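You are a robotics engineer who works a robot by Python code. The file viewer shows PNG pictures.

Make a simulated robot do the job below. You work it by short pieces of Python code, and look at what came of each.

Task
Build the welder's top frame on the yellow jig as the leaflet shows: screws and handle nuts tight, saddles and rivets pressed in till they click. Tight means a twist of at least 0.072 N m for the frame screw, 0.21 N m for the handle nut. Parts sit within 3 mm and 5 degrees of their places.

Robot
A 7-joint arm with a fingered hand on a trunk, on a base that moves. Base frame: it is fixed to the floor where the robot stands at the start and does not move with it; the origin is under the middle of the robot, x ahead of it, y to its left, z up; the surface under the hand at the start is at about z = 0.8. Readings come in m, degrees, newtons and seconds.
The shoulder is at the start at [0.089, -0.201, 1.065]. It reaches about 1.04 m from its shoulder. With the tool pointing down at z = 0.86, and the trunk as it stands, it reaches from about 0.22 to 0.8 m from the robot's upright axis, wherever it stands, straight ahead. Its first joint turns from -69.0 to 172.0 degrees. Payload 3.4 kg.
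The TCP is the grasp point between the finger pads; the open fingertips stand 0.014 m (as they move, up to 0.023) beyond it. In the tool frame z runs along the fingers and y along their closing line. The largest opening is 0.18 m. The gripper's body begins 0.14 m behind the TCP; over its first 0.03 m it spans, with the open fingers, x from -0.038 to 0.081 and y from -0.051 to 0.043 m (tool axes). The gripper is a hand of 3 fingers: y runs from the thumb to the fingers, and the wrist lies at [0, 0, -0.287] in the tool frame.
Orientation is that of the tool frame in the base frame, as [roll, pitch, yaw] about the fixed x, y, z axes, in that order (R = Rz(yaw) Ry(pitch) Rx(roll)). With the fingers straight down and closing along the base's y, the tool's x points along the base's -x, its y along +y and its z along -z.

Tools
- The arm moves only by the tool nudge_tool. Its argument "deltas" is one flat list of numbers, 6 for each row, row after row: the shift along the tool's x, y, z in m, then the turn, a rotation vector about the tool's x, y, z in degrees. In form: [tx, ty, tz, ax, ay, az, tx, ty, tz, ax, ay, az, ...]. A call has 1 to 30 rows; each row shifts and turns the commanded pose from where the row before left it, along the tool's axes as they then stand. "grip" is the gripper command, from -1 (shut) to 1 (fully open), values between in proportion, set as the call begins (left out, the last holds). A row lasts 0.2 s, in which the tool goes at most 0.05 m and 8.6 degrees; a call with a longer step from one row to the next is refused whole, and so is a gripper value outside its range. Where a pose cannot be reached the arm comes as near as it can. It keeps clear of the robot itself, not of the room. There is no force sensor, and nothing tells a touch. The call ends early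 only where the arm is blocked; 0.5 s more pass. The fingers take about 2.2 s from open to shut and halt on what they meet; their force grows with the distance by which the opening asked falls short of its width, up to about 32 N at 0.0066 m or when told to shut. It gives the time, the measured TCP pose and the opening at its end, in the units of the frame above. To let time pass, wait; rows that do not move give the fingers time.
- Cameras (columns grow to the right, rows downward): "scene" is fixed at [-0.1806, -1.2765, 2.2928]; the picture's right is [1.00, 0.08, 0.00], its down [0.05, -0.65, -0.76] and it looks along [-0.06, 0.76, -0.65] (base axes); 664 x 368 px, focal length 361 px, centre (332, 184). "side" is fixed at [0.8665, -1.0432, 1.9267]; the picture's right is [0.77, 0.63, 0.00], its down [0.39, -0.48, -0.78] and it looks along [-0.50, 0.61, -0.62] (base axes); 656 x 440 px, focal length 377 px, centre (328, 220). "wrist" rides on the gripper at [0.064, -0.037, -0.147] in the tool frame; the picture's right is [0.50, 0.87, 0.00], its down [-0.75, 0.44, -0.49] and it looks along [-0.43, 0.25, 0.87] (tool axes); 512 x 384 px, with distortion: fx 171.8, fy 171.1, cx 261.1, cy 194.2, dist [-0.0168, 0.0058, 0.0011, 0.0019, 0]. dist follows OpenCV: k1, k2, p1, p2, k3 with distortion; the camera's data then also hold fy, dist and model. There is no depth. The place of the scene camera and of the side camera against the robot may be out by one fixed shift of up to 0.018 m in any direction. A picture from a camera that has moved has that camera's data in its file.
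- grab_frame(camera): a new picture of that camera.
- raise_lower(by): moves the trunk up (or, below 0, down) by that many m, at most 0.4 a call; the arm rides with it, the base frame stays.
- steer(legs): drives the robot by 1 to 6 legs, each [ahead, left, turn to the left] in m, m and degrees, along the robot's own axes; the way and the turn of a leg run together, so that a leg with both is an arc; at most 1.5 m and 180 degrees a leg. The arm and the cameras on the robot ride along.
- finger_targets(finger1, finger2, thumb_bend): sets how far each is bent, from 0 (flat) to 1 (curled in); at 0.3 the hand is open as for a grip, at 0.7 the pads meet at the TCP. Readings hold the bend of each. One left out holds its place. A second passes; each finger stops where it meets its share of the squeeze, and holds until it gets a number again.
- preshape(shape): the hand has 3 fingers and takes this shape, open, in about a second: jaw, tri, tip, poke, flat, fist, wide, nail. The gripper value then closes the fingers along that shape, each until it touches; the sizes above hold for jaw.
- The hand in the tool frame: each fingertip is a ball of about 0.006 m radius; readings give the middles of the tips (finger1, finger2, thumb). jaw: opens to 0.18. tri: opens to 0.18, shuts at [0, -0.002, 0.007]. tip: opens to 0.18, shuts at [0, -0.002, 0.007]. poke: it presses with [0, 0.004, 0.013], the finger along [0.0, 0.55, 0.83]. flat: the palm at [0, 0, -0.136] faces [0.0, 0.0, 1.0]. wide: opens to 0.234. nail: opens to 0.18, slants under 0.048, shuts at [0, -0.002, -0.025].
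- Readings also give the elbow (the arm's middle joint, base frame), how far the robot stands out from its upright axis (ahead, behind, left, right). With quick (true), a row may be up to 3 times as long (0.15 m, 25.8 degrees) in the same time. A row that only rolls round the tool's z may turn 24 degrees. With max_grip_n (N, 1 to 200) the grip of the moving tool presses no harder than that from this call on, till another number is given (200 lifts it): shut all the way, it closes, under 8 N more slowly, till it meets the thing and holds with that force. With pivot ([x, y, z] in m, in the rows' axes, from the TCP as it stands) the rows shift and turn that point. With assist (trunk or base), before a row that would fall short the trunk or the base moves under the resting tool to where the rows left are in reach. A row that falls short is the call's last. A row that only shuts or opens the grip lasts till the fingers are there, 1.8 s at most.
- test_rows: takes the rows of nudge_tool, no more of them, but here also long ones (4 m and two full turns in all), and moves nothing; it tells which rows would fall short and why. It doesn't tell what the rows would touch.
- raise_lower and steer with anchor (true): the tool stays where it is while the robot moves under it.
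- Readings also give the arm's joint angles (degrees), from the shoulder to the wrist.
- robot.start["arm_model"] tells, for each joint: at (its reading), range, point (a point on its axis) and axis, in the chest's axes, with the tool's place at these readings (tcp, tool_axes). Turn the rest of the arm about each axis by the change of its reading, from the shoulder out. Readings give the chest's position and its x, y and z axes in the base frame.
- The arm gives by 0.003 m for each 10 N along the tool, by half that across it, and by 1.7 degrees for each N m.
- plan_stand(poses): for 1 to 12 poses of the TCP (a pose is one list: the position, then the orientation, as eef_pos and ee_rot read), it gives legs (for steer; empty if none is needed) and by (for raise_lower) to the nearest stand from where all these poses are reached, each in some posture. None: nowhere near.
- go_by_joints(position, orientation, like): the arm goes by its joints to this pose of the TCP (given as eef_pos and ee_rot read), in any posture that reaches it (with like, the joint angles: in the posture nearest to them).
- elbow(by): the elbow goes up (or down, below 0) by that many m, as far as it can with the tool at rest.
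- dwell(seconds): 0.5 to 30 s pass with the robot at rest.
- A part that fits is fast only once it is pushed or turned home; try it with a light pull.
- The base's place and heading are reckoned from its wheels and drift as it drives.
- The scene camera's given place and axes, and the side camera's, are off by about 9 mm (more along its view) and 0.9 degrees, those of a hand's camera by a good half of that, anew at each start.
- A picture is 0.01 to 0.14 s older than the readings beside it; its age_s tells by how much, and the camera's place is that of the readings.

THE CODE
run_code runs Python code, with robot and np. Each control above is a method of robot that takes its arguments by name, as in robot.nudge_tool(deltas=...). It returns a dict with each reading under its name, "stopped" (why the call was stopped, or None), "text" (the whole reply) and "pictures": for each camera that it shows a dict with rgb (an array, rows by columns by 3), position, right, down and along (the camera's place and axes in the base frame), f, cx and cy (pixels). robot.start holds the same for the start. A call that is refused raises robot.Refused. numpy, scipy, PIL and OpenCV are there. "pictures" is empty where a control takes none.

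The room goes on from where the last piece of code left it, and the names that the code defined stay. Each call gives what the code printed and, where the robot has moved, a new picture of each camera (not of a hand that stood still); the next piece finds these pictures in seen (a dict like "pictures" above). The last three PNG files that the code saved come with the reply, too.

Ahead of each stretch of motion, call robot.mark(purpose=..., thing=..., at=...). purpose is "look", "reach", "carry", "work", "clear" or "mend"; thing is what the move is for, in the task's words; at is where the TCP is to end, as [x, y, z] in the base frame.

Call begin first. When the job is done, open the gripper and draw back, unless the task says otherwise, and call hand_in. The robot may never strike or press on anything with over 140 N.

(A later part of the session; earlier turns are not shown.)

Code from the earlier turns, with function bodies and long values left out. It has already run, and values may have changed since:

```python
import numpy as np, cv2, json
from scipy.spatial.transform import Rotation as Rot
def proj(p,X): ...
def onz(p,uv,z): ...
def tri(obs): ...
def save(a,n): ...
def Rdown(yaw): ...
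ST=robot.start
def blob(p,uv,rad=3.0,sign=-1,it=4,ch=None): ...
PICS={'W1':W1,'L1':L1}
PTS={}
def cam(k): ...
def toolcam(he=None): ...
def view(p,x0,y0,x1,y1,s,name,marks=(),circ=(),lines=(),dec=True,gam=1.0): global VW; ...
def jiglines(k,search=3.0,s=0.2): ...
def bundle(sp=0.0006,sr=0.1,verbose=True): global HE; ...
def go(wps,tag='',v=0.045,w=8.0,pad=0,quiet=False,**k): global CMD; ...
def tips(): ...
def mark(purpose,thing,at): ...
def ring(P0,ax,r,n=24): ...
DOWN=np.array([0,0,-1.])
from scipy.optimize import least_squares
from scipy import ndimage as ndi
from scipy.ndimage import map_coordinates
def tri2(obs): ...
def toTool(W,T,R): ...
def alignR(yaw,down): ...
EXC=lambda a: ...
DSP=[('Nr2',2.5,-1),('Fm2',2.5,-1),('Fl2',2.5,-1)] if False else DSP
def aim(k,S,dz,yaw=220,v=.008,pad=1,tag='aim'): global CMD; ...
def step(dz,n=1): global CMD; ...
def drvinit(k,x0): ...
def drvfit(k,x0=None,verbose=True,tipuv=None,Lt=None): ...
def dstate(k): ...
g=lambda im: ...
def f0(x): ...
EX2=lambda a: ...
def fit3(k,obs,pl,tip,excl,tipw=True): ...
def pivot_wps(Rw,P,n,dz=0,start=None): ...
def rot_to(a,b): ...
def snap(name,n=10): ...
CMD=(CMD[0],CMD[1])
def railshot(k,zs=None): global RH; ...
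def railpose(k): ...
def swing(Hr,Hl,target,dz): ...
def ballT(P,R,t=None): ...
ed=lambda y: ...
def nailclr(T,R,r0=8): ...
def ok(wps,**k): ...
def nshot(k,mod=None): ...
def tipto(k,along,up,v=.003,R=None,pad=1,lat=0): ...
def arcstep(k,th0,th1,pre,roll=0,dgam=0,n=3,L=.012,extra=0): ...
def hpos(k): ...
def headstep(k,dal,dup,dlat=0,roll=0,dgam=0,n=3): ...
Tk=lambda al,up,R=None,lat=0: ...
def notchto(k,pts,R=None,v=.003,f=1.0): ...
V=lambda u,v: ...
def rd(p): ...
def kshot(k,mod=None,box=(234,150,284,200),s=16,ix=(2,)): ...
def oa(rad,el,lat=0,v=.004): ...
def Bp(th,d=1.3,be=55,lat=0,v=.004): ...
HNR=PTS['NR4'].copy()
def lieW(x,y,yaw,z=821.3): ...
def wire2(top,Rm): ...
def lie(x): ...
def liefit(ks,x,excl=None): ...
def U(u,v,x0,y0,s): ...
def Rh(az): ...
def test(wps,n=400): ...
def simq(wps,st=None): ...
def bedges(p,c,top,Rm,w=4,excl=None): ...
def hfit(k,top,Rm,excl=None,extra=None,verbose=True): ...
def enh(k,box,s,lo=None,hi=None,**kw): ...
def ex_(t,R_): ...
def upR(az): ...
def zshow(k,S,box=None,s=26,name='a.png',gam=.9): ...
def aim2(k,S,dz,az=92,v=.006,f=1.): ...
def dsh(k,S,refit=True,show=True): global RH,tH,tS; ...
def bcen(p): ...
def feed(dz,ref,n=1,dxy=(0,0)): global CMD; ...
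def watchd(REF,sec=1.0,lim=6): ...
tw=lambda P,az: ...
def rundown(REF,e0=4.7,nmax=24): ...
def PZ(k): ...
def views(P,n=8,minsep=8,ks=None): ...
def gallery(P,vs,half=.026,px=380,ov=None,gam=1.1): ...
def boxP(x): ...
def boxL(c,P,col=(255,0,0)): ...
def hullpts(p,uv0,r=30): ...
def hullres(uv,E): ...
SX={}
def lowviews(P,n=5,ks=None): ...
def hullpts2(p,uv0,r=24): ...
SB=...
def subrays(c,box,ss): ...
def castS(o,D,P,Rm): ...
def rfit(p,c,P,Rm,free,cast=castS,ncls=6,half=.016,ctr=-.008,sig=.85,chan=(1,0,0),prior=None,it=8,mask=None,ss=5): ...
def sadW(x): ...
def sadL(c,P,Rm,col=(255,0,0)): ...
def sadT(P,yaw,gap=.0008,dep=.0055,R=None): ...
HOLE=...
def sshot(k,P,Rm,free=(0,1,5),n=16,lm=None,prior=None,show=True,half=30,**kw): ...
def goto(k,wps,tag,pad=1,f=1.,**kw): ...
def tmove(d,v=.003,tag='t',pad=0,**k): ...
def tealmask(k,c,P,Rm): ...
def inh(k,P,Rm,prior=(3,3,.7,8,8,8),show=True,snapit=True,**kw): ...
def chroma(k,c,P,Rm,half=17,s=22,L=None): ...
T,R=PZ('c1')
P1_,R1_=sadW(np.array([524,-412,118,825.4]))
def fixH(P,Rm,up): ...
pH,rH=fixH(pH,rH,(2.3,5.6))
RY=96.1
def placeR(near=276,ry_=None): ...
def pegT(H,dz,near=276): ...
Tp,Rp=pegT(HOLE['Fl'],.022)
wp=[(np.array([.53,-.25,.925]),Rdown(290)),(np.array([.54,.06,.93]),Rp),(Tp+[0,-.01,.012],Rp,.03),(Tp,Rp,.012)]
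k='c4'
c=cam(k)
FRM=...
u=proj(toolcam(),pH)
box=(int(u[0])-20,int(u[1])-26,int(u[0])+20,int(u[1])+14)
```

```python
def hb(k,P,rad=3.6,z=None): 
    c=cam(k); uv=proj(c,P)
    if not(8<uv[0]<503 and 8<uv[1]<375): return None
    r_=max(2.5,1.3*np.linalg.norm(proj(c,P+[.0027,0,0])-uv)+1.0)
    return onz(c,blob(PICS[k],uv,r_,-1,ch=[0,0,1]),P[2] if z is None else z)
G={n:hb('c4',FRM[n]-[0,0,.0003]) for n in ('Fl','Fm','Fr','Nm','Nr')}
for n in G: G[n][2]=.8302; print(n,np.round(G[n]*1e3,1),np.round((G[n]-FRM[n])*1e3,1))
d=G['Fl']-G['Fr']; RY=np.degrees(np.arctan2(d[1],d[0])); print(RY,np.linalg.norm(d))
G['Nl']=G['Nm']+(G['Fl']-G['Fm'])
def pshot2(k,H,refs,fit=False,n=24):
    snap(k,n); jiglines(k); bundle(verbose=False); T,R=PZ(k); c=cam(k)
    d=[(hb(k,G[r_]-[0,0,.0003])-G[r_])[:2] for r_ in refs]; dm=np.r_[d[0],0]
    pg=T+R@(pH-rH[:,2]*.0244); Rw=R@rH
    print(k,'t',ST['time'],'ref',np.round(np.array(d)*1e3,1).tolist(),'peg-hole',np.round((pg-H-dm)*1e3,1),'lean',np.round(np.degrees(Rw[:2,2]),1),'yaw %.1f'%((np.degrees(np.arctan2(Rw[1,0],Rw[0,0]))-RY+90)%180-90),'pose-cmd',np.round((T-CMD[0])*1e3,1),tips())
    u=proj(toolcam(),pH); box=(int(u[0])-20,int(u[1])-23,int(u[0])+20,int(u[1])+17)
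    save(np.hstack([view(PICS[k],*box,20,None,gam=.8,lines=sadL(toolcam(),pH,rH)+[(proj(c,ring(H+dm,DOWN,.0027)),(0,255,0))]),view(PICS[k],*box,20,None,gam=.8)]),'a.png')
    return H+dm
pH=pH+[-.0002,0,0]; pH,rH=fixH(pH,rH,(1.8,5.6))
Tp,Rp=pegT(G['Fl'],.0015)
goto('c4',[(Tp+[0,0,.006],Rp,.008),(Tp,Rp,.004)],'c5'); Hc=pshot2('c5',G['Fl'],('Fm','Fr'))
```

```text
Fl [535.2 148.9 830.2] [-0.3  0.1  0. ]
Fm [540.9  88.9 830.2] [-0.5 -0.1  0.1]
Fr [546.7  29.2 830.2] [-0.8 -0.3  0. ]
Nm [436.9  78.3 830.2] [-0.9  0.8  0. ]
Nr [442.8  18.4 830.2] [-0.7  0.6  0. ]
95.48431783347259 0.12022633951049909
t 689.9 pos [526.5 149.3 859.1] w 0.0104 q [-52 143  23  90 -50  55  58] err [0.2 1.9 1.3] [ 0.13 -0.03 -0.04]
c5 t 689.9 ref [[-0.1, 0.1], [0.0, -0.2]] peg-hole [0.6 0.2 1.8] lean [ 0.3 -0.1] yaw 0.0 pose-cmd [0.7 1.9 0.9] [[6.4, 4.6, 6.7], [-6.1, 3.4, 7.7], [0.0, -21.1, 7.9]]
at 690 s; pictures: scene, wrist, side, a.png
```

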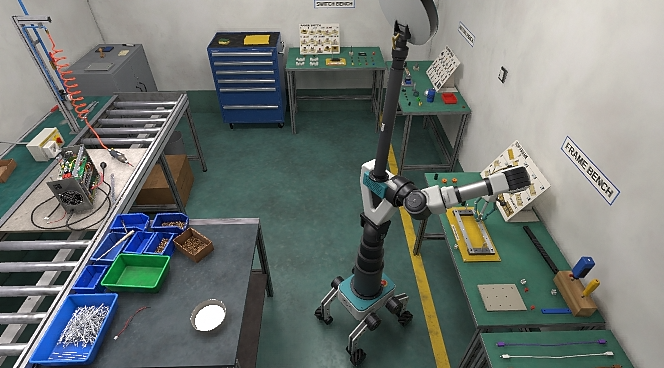

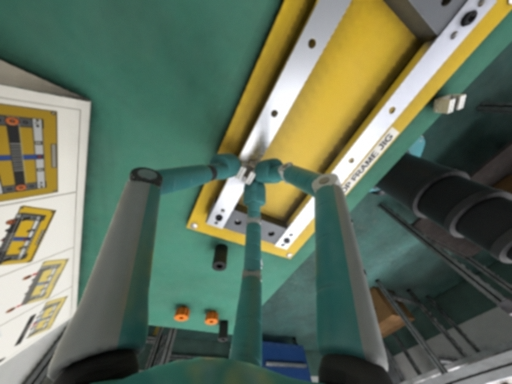

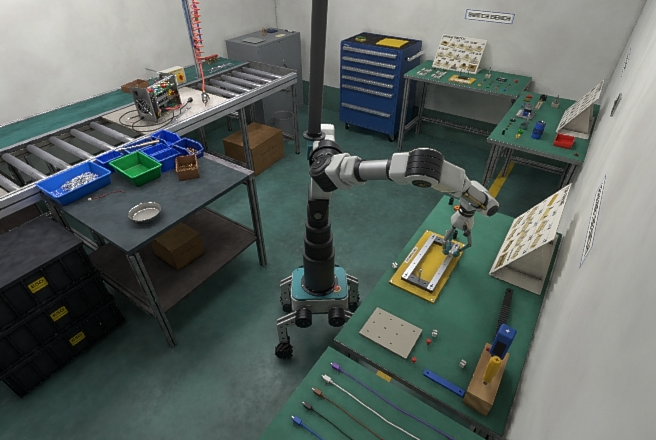

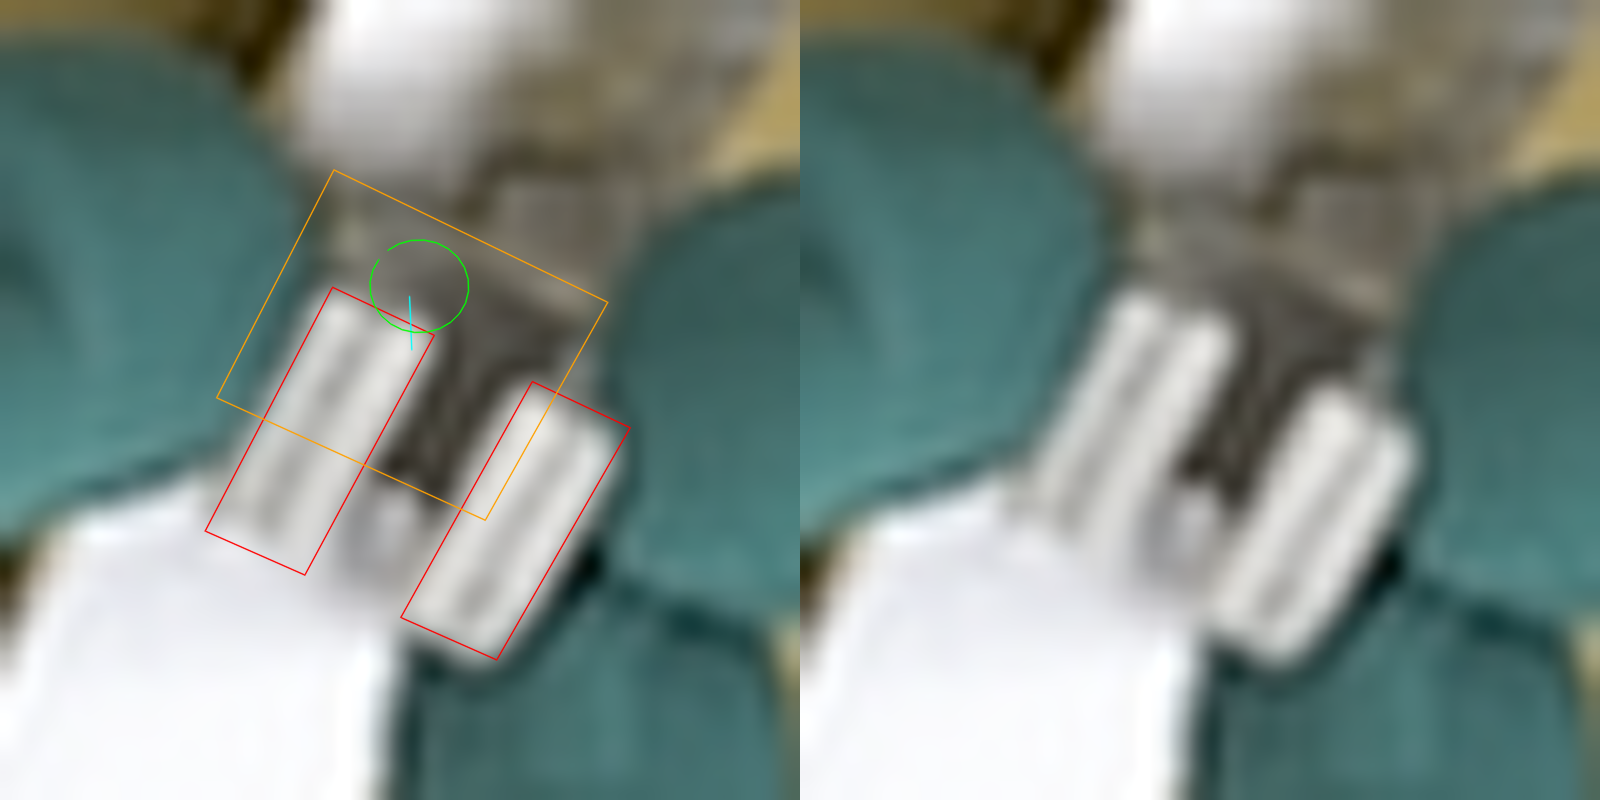

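```python
def wmove(d,v=.002,tag='w',pad=0,**k): return go([(CMD[0]+np.array(d)*1e-3,CMD[1],v)],tag,pad=pad,**k)
def trk(k0,k1,P=None,half=5):
    """image shift of the held part between two pictures, px"""
    u=proj(toolcam(),pH+rH[:,1]*0 if P is None else P); g=lambda k:PICS[k]['f32'][...,2].astype(np.float32)
    yy,xx=np.mgrid[-half:half+.1:.5,-half-2:half+2.1:.5]; a=map_coordinates(g(k0),[yy+u[1],xx+u[0]],order=3)
    def f(x): b=map_coordinates(g(k1),[yy+u[1]+x[1],xx+u[0]+x[0]],order=3); return (b*x[2]+x[3]-a).ravel()
    r=least_squares(f,[0,0,1,0],loss='soft_l1',f_scale=8,diff_step=None); return np.round(r.x[:2],2)
mark('work','saddle',CMD[0]-[0,0,.01])
go([(CMD[0]+[-.0006,-.0002,-.001],CMD[1],.002),(CMD[0]+[-.0006,-.0002,-.005],CMD[1],.0015)],'c6'); Hc=pshot2('c6',G['Fl'],('Fm','Fr')); print(trk('c5','c6'))
```

```text
t 691.3 pos [526.1 150.3 855.7] w 0.0084 q [-53 141  26  90 -53  57  60] err [0.4 3.1 2.9] [ 0.06 -0.33 -0.13]
c6 t 691.3 ref [[-0.2, 0.2], [-0.0, 0.2]] peg-hole [-0.   0.1 -1.2] lean [0.1 0.1] yaw -0.1 pose-cmd [0.6 2.2 2.9] [[5.4, 4.6, 8.2], [-4.8, 2.9, 6.8], [-0.1, -17.7, 8.6]]
[0.97 1.82]
at 691 s; pictures: scene, wrist, side, a.png
```

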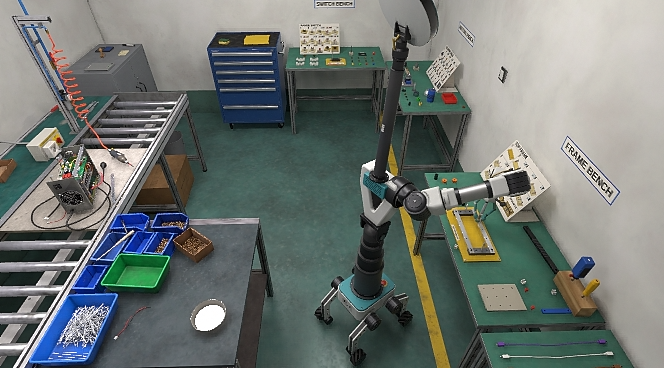

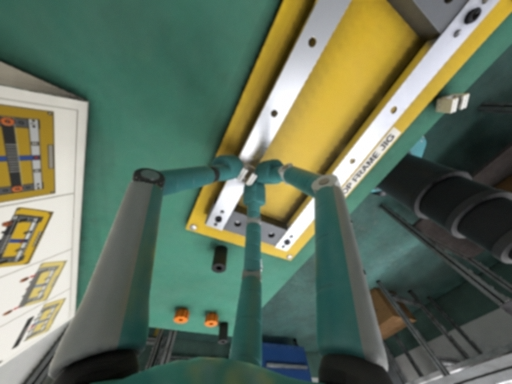

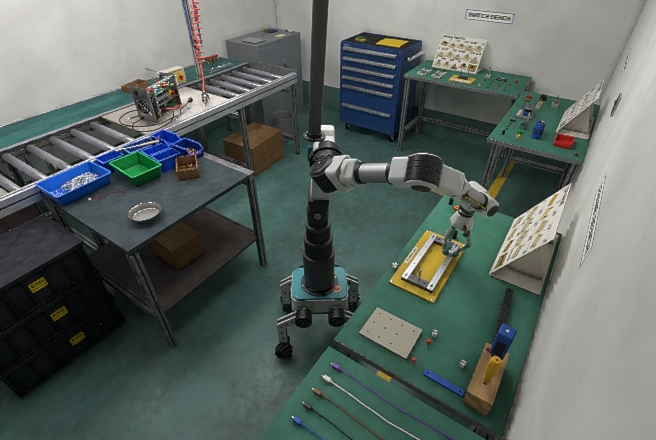

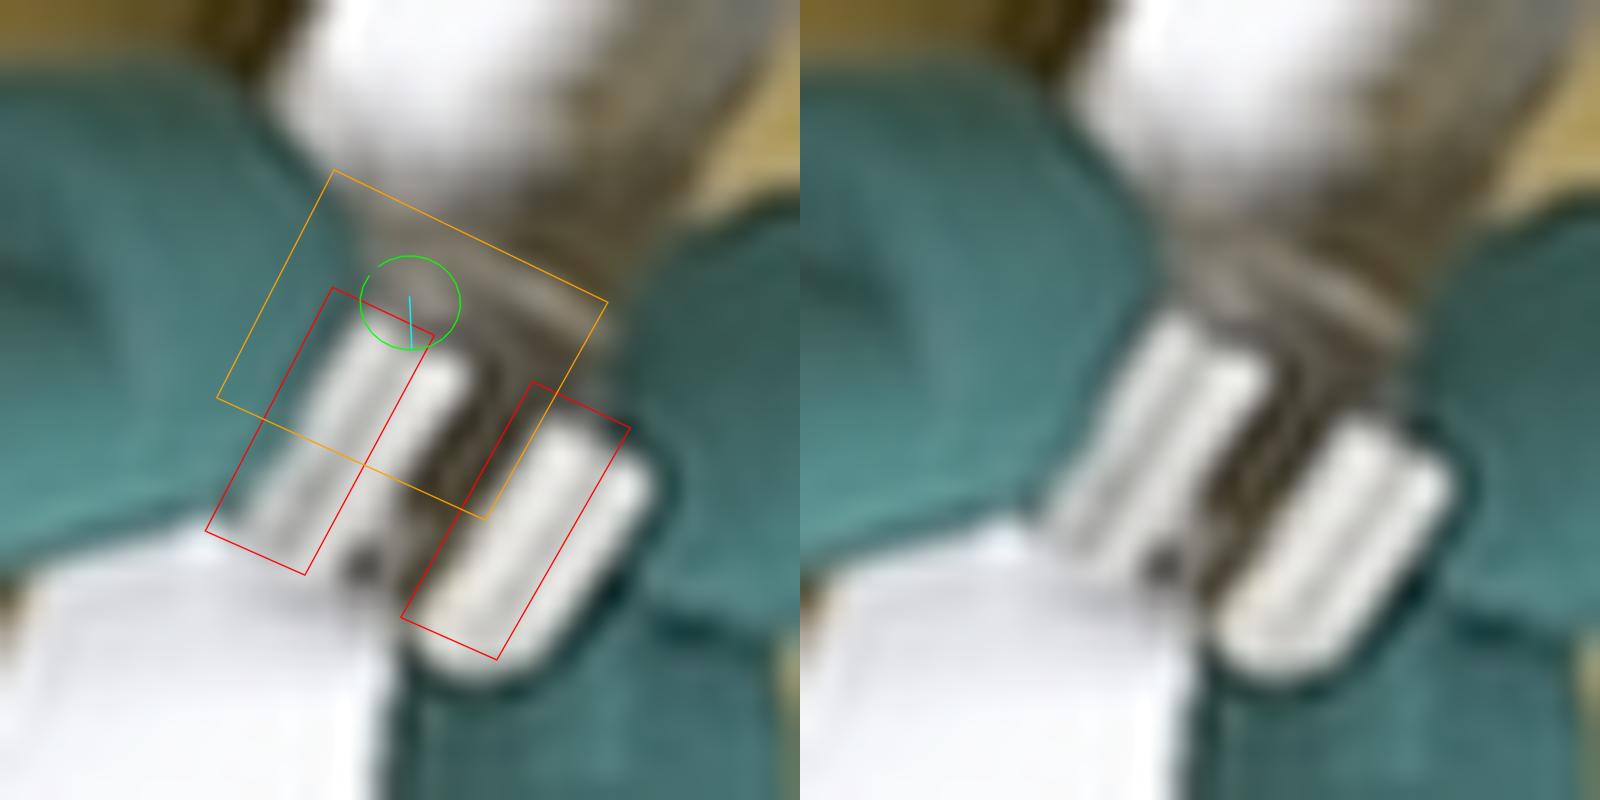

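```python
ims=[view(PICS['c1'],58,52,112,92,12,None,gam=.7),view(PICS['c1'],0,115,54,155,12,None,gam=.7),view(PICS['c1'],0,135,54,175,12,None,gam=.55)]
ims2=[view(PICS['c5'],425,85,479,125,12,None,gam=.6),view(PICS['c4'],405,85,459,125,12,None,gam=.6),view(PICS['c3'],22,122,76,162,12,None,gam=.55)]
save(np.vstack([np.hstack(ims),np.hstack(ims2)]),'a.png')
view(PICS['c4'],0,85,110,330,6,'b.png')
```

```text
at 691 s; pictures: a.png, b.png
```

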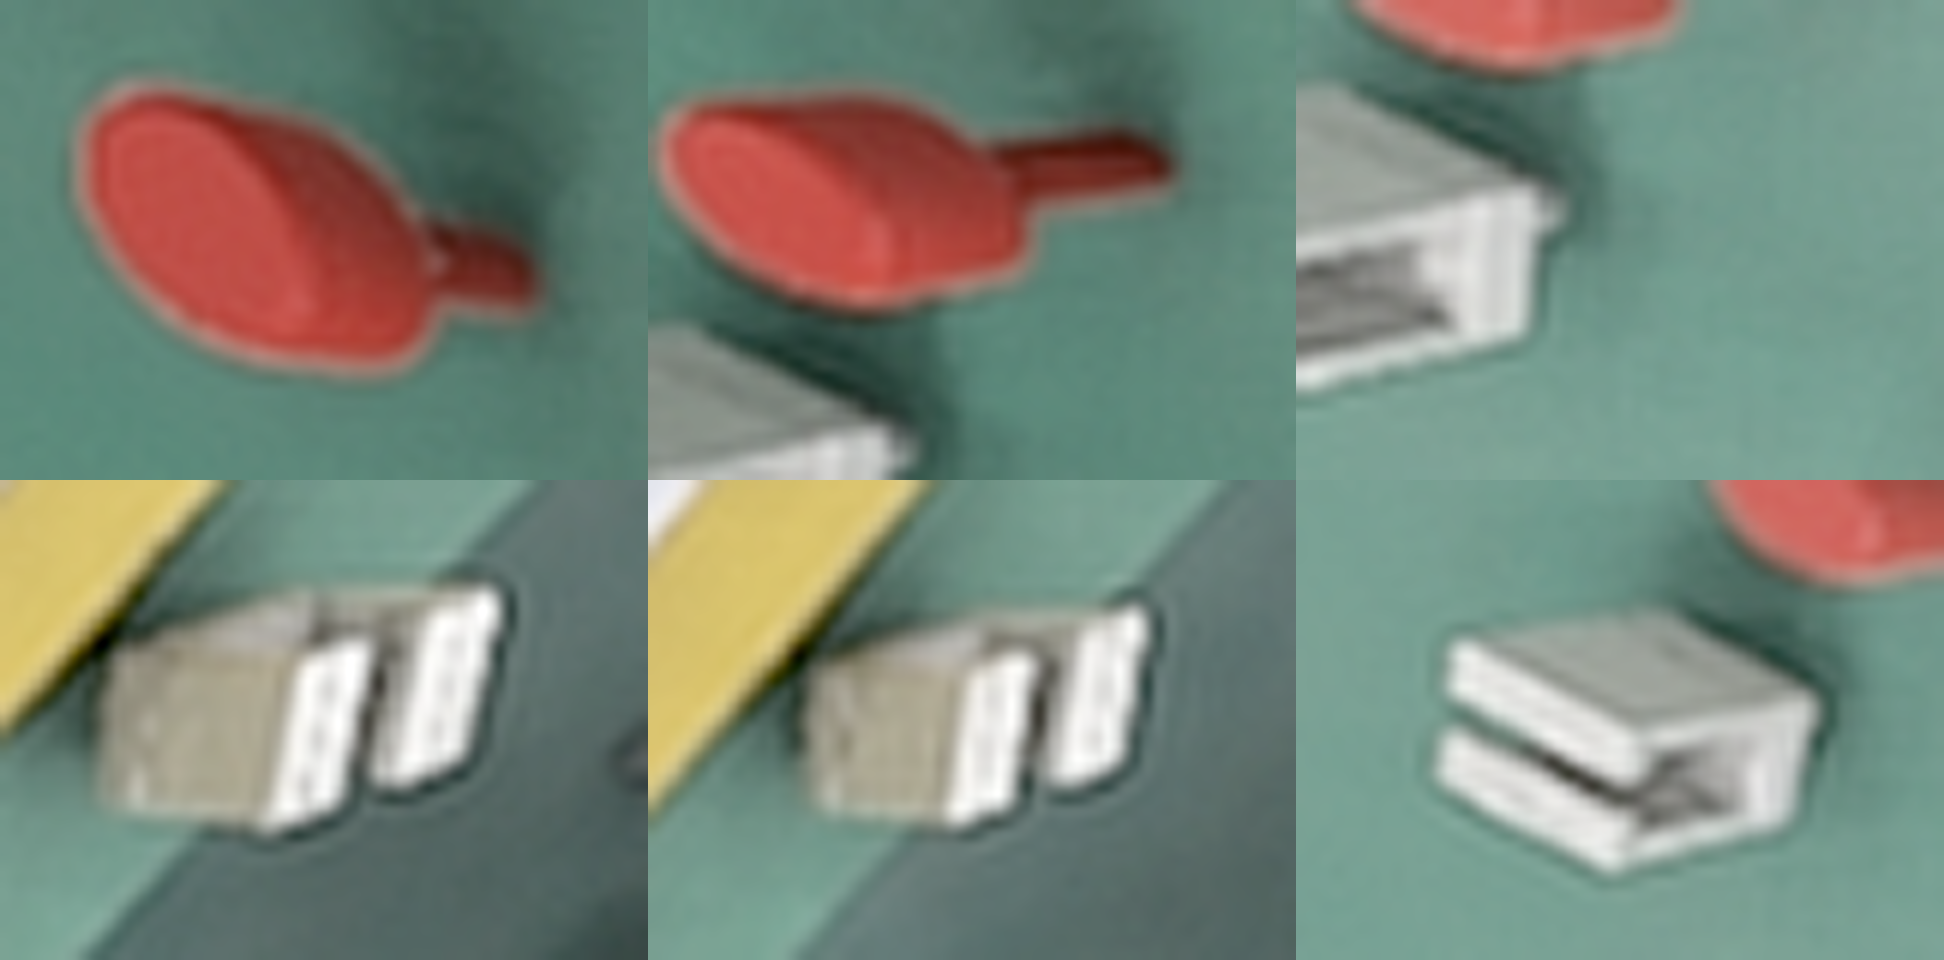

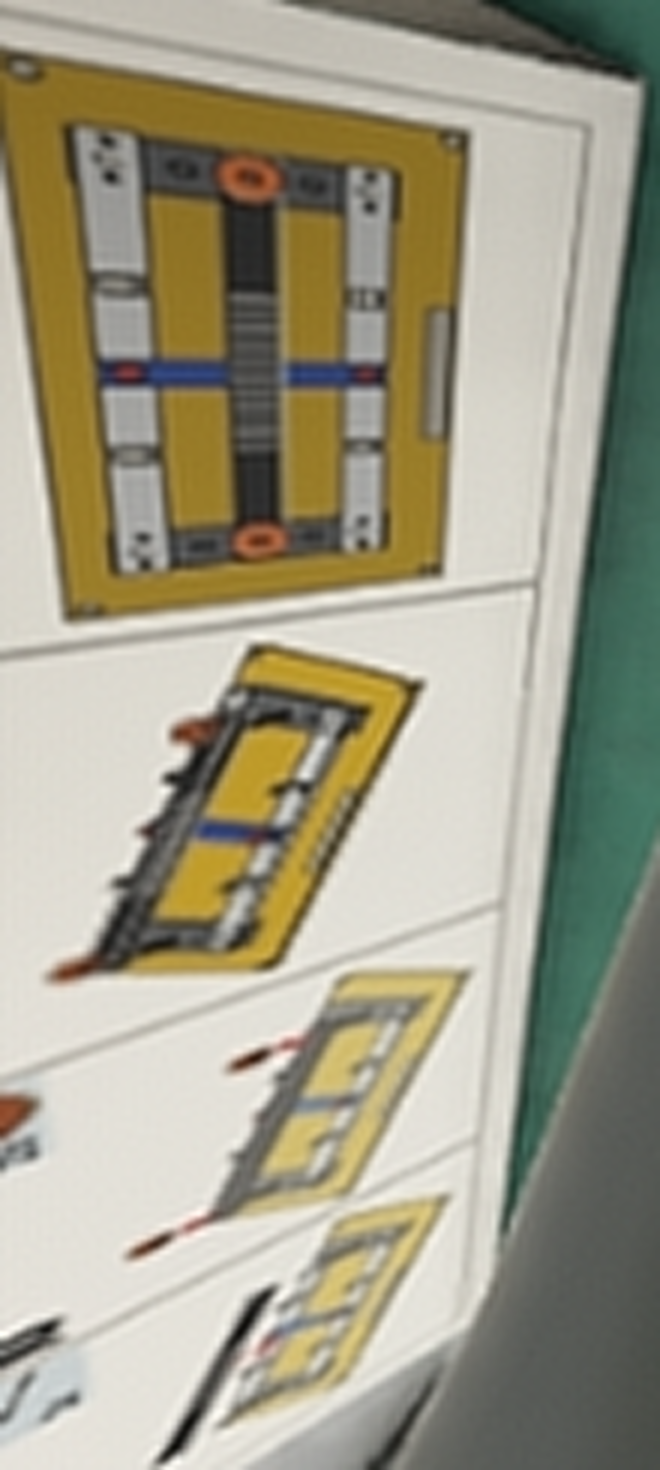

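```python
def redE(k,uv0,r=40):
    im=PICS[k]['f32']; x0,y0=int(max(uv0[0]-r,0)),int(max(uv0[1]-r,0)); a=cv2.resize(im[y0:y0+2*r,x0:x0+2*r].astype(np.float32),None,fx=6,fy=6,interpolation=cv2.INTER_CUBIC)
    t=a[...,0]-a[...,1]; ins=ndi.maximum_filter(t,25); out=ndi.minimum_filter(t,25); m=(t>(ins+out)/2)&(ins>15)&(t>-12); m|=t>40
    lab,n=ndi.label(m); i=lab[int((uv0[1]-y0)*6),int((uv0[0]-x0)*6)]; m=lab==i
    cnt=max(cv2.findContours(m.astype(np.uint8),cv2.RETR_EXTERNAL,cv2.CHAIN_APPROX_NONE)[0],key=len)[::4,0].astype(float); return (cnt+.5)/6-.5+[x0,y0]
def rivres(c,E,x):
    top=np.r_[x[:3]]*1e-3; H=top-[0,0,x[4]*1e-3]
    a=hullres(proj(c,np.vstack([ring(top,DOWN,x[3]/2e3),ring(H,DOWN,x[3]/2e3)])),E); b=hullres(proj(c,np.vstack([ring(H,DOWN,x[5]/2e3),ring(top-[0,0,x[6]*1e-3],DOWN,x[5]/2e3)])),E)
    return np.minimum(a,b)
RV={}
for n,P0,ks in (('p',np.array([.657,-.263,.818]),['c0','c1','c3','V26','V8','V22','Y11','b0']),('q',np.array([.647,-.352,.818]),['c0','c1','c3','Y7','Y11','V26','V1'])):
    E={}
    for k in ks:
        uv=proj(cam(k),P0)
        if 10<uv[0]<500 and 10<uv[1]<374:
            im=PICS[k]['f32']; y0,x0=max(int(uv[1])-16,0),max(int(uv[0])-16,0); t=(im[...,0]-im[...,1])[y0:y0+32,x0:x0+32]
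            if (t>60).sum()>30: v,u=ndi.center_of_mass(t>60); E[k]=redE(k,np.array([x0+u,y0+v]))
    C={k:cam(k) for k in E}; P1=tri([(C[k],E[k].mean(0)) for k in E])[0]
    f=least_squares(lambda x:np.concatenate([rivres(C[k],E[k],x) for k in E]),np.r_[P1[:2]*1e3,822,15,8,5,21],loss='soft_l1',f_scale=.4); RV[n]=f.x
    print(n,list(E),np.round(f.x,2),np.round(np.percentile(np.abs(f.fun),[50,90]),2))
c=cam('c1'); Pb,Rb=sadW(SX['b'])
save(np.hstack([view(PICS['c1'],0,135,40,175,20,None,gam=.6,lines=sadL(c,Pb,Rb)+[(proj(c,ring(Pb-[0,0,.0244],DOWN,.0024)),(0,255,0))]),view(PICS['c1'],0,135,40,175,20,None,gam=.6)]),'a.png')
```

```text
p ['c0', 'c1', 'c3', 'V8', 'V22', 'Y11', 'b0'] [ 660.35 -261.54  823.4    13.36    8.44    4.51   22.46] [0.33 0.87]
q ['c0', 'c1', 'c3', 'Y11'] [ 657.45 -351.91  822.81   13.62    7.81    4.58   21.98] [0.3  0.69]
at 691 s; pictures: a.png
```

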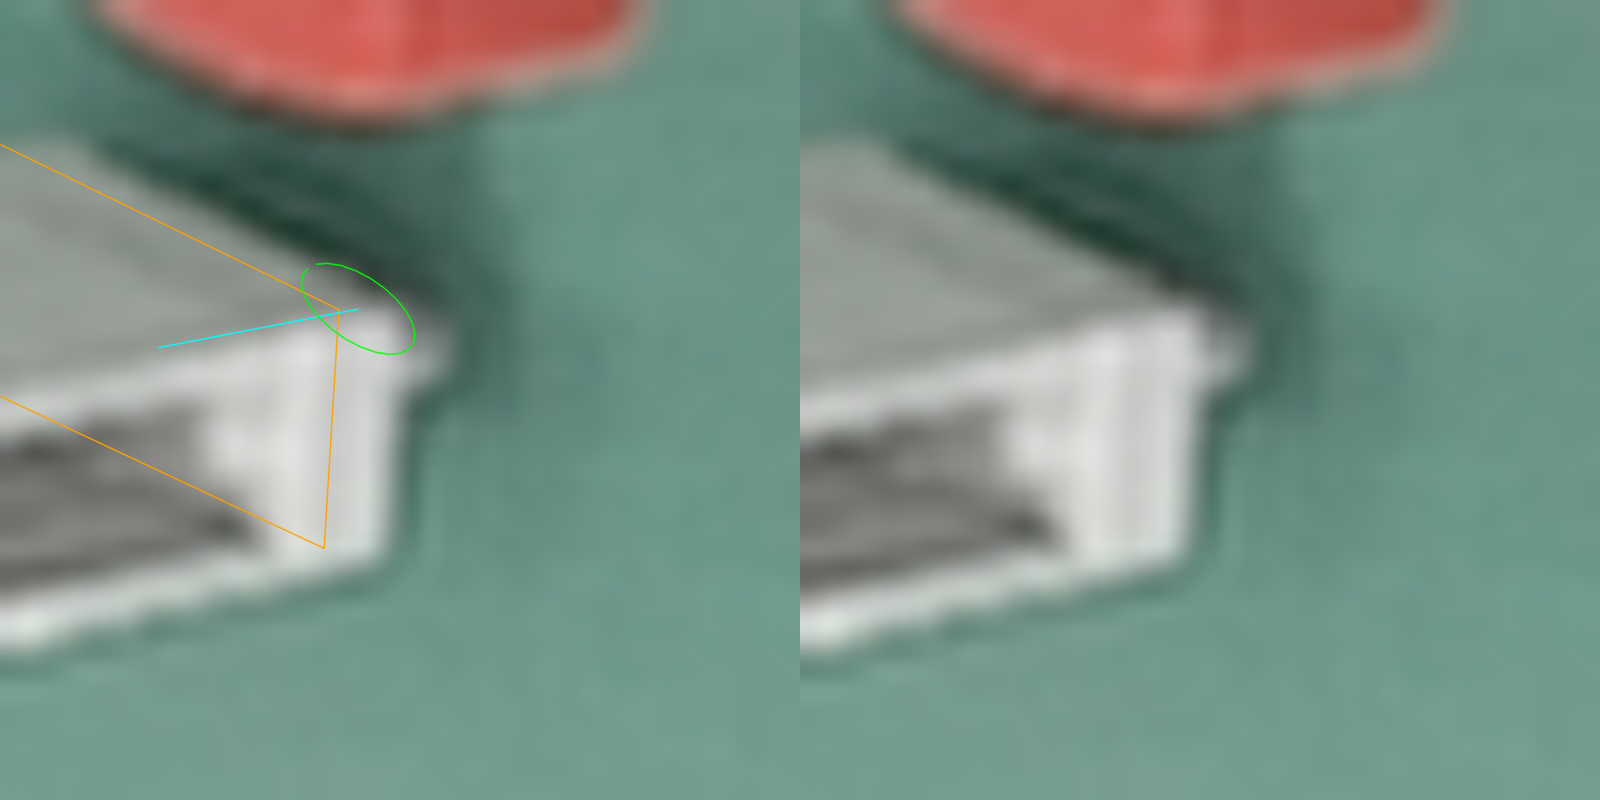

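```python
mark('mend','saddle',CMD[0]+[0,0,.005])
wmove([0,0,5.5],.003,pad=1); Hc=pshot2('c7',G['Fl'],('Fm','Fr')); print(trk('c5','c7'),trk('c6','c7'))
u=proj(toolcam(),pH); box=(int(u[0])-16,int(u[1])-20,int(u[0])+16,int(u[1])+14)
save(np.hstack([view(PICS[k_],*box,18,None,gam=.8,lines=sadL(toolcam(),pH,rH)[2:3]) for k_ in ('c5','c6','c7')]),'b.png')
```

```text
t 692.1 pos [525.5 148.1 857.9] w 0.0085 q [-52 141  26  91 -53  57  60] err [-0.2  0.9 -0.4] [-0.26 -0.06 -0.04]
c7 t 692.1 ref [[-0.1, 0.0], [0.1, -0.1]] peg-hole [-0.8 -0.8  1.6] lean [0.2 0.3] yaw -0.1 pose-cmd [0.  1.3 0.2] [[5.4, 4.6, 8.2], [-6.1, 3.6, 6.8], [-0.1, -17.7, 8.6]]
[1.16 1.42] [ 0.01 -0.07]
at 692 s; pictures: scene, wrist, side, a.png, b.png
```

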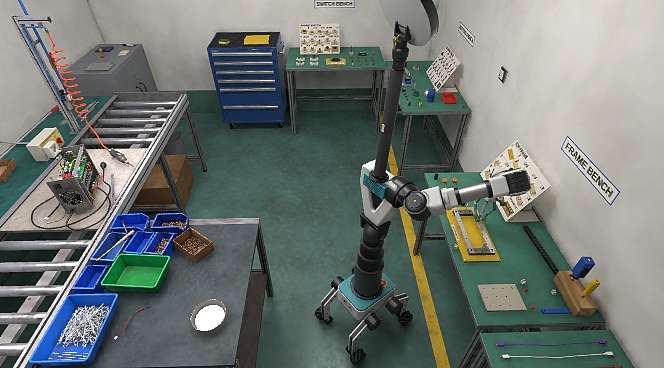

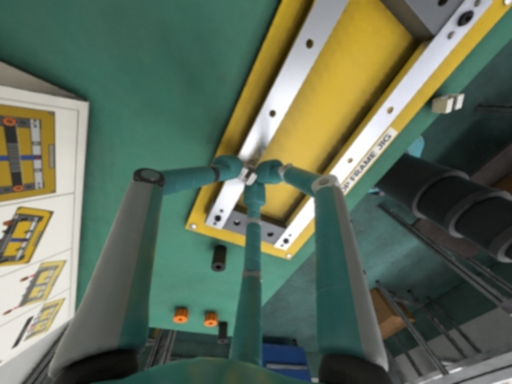

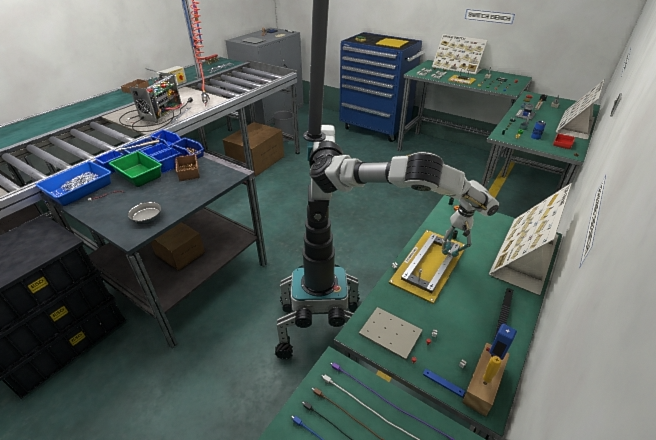

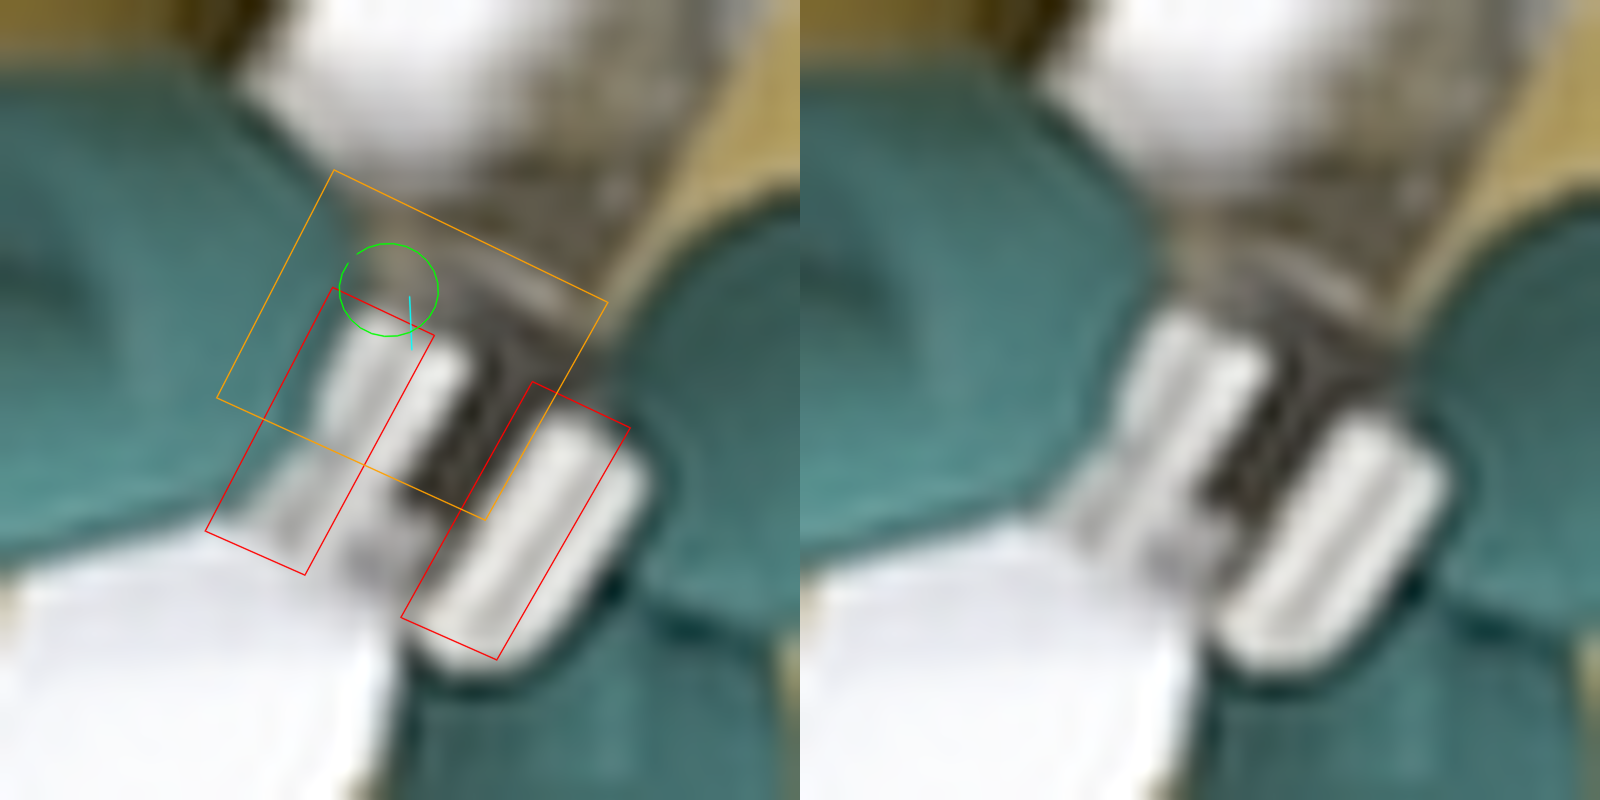

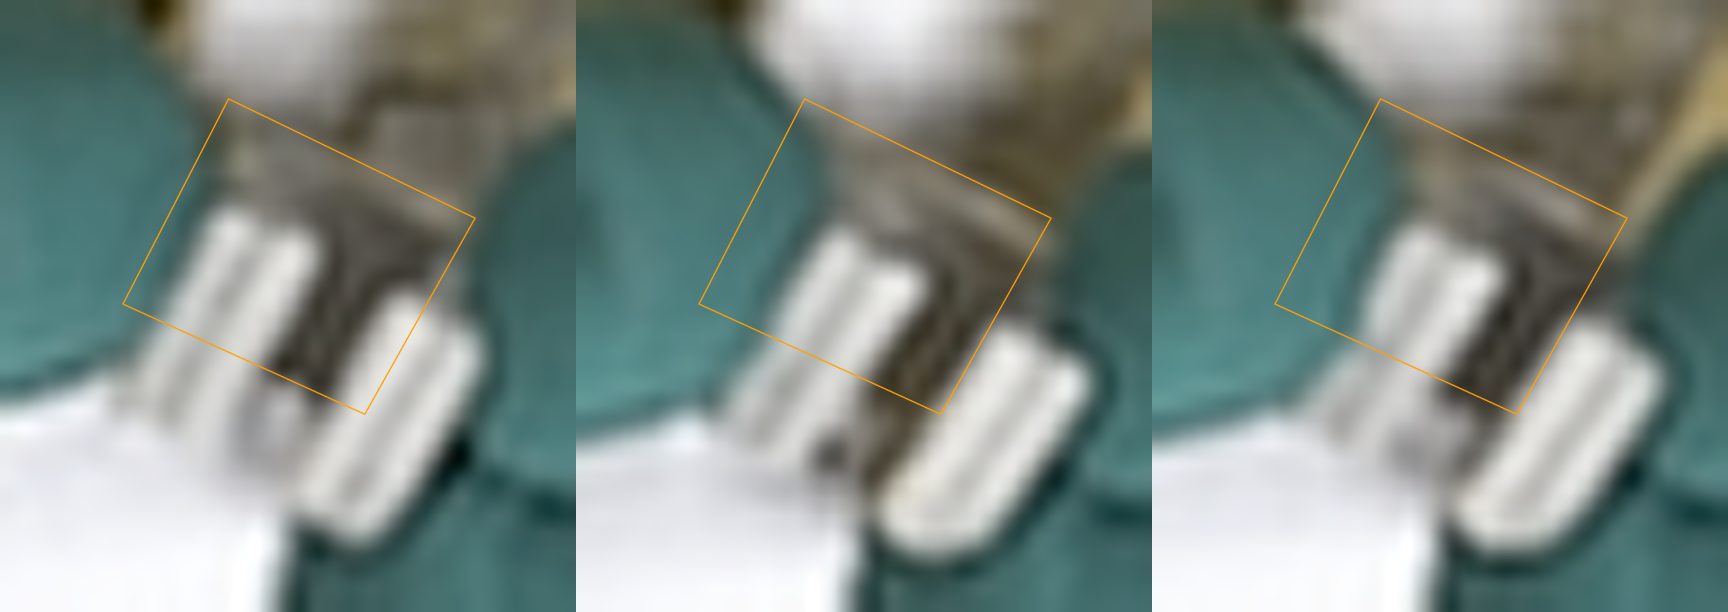

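```python
import inspect
import os,glob
print(sorted(glob.glob('*.png'))[:200]); print(os.getcwd())
print([k for k in PICS.keys()][-60:])
r1=robot.grab_frame(camera='side'); r2=robot.grab_frame(camera='scene')
a=r1['pictures']['side']['rgb']; b=r2['pictures']['scene']['rgb']
save(cv2.resize(a,None,fx=2.5,fy=2.5,interpolation=cv2.INTER_CUBIC),'s1.png')
save(cv2.resize(PICS['c7']['rgb'],None,fx=3,fy=3,interpolation=cv2.INTER_CUBIC),'s2.png')
```

```text
['a.png', 'b.png', 'c.png']
/workdir/runs/start0
['a16', 'a17', 'a18', 'a19', 'a20', 'a21', 'a22', 'a23', 'a24', 'a25', 'a26', 'a27', 'a28', 'a29', 'a30', 'a31', 'a32', 'a33', 'a34', 'a35', 'a36', 'a37', 'a38', 'a39', 'a40', 'a41', 'a42', 'a43', 'a44', 'a45', 'b0', 'b1', 'b2', 'b3', 'b4', 'b5', 'b6', 'b7', 'b8', 'b9', 'b10', 'b11', 'b12', 'b13', 'b14', 'b15', 'b16', 'b17', 'b18', 'b19', 'b20', 'b21', 'c0', 'c1', 'c2', 'c3', 'c4', 'c5', 'c6', 'c7']
at 692 s; pictures: s1.png, s2.png
```

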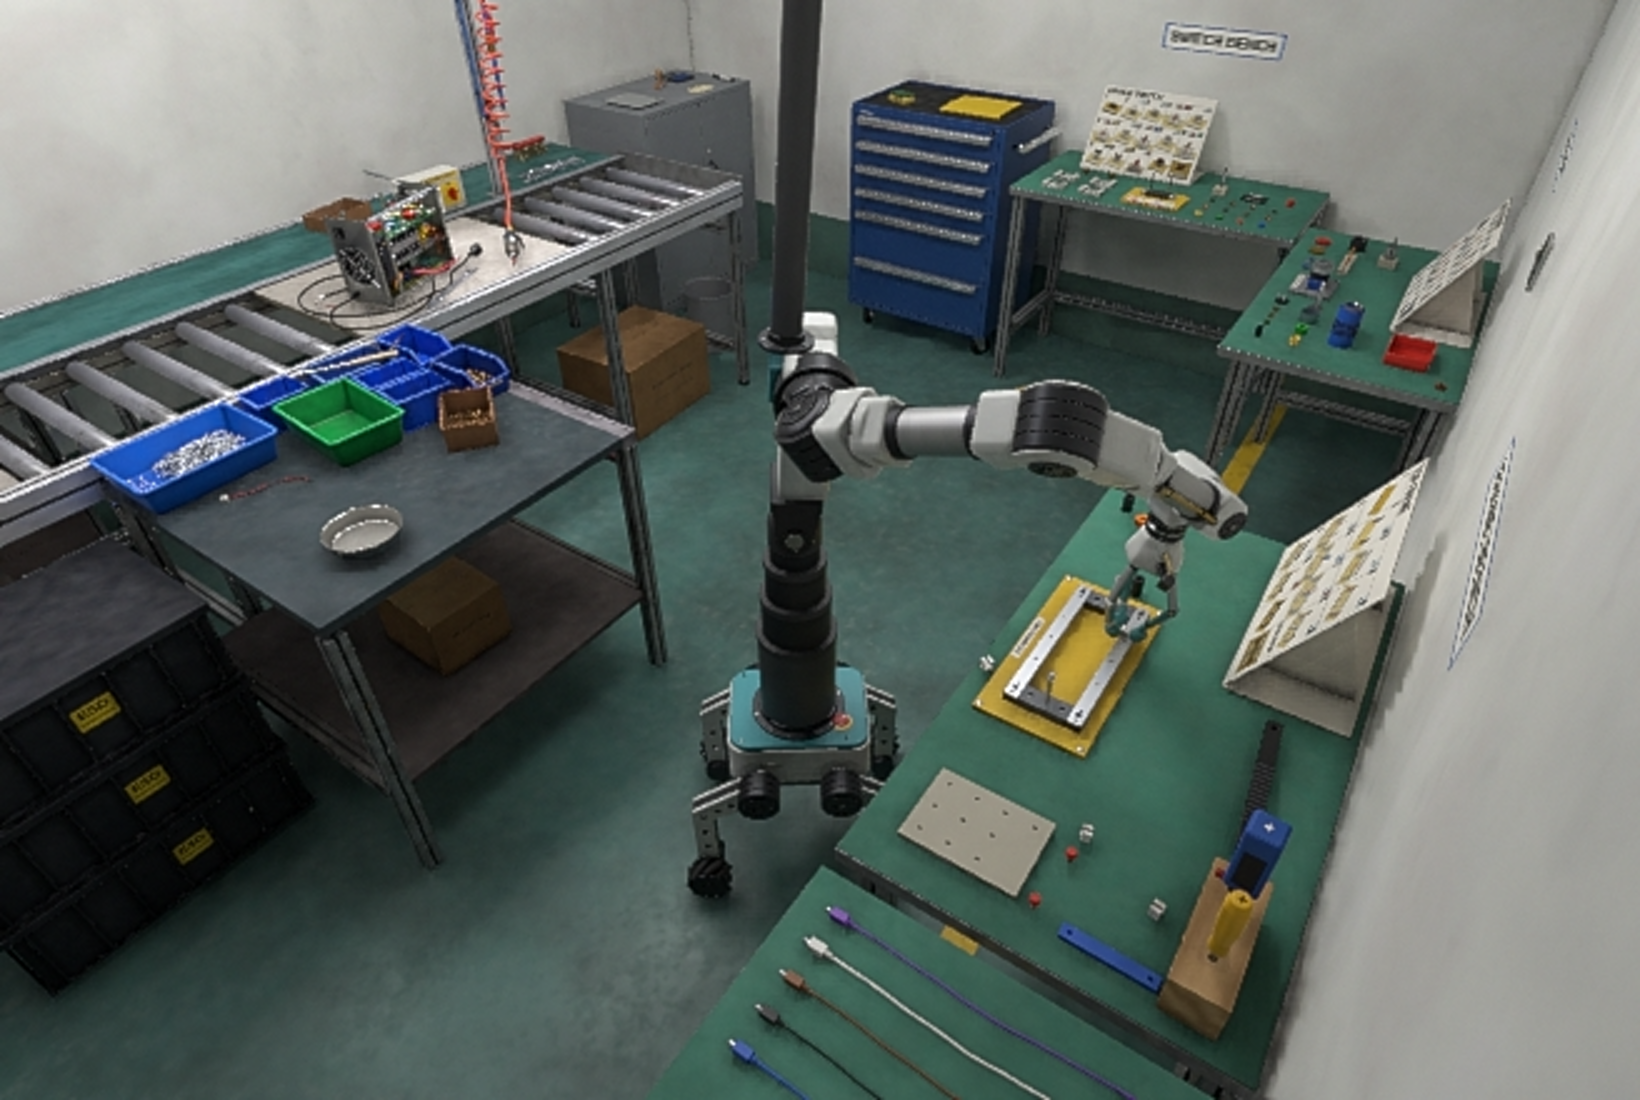

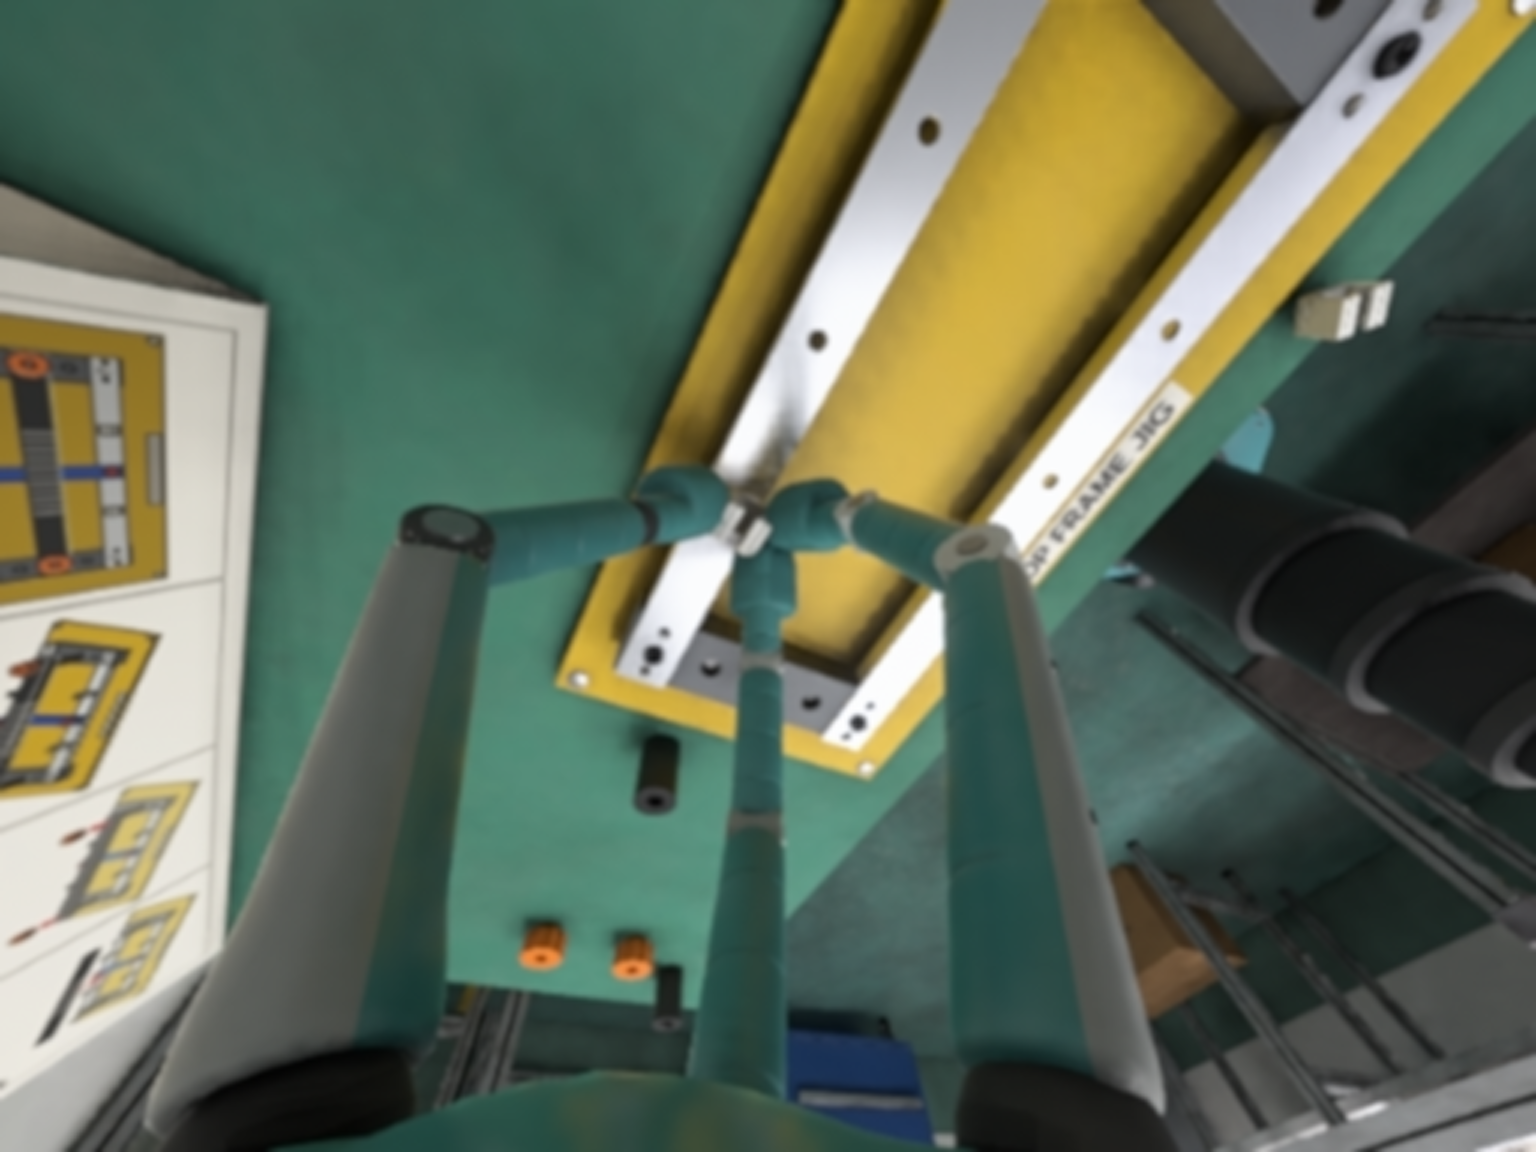

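```python
u=proj(toolcam(),pH); box=(int(u[0])-22,int(u[1])-26,int(u[0])+22,int(u[1])+18)
print(u,box,pH,rH)
ims=[view(PICS[k],*box,14,None,gam=.8) for k in ['c2','c3','c4','c5','c6','c7']]
save(np.vstack([np.hstack(ims[:3]),np.hstack(ims[3:])]),'a.png')
for k in ['c2','c3','c4','c5','c6','c7']:
    T,R=PZ(k); print(k,np.round(T*1e3,1),np.round(np.array(PICS[k]['st']['fingertips'])*1e3,1).tolist())
print(SB)
```

```text
[245.36355551 175.47475642] (223, 149, 267, 193) [ 0.00080077 -0.00888395  0.00145869] [[-0.99944621  0.01142851  0.03125167]
 [ 0.01441968  0.99515773  0.0972274 ]
 [-0.02998917  0.0976242  -0.99477141]]
Traceback (most recent call last):
  File "code448", line 6, in <module>
    T,R=PZ(k); print(k,np.round(T*1e3,1),np.round(np.array(PICS[k]['st']['fingertips'])*1e3,1).tolist())
                                                           ~~~~~~~~~~~~~^^^^^^^^^^^^^^
KeyError: 'fingertips'
at 692 s; pictures: a.png
```

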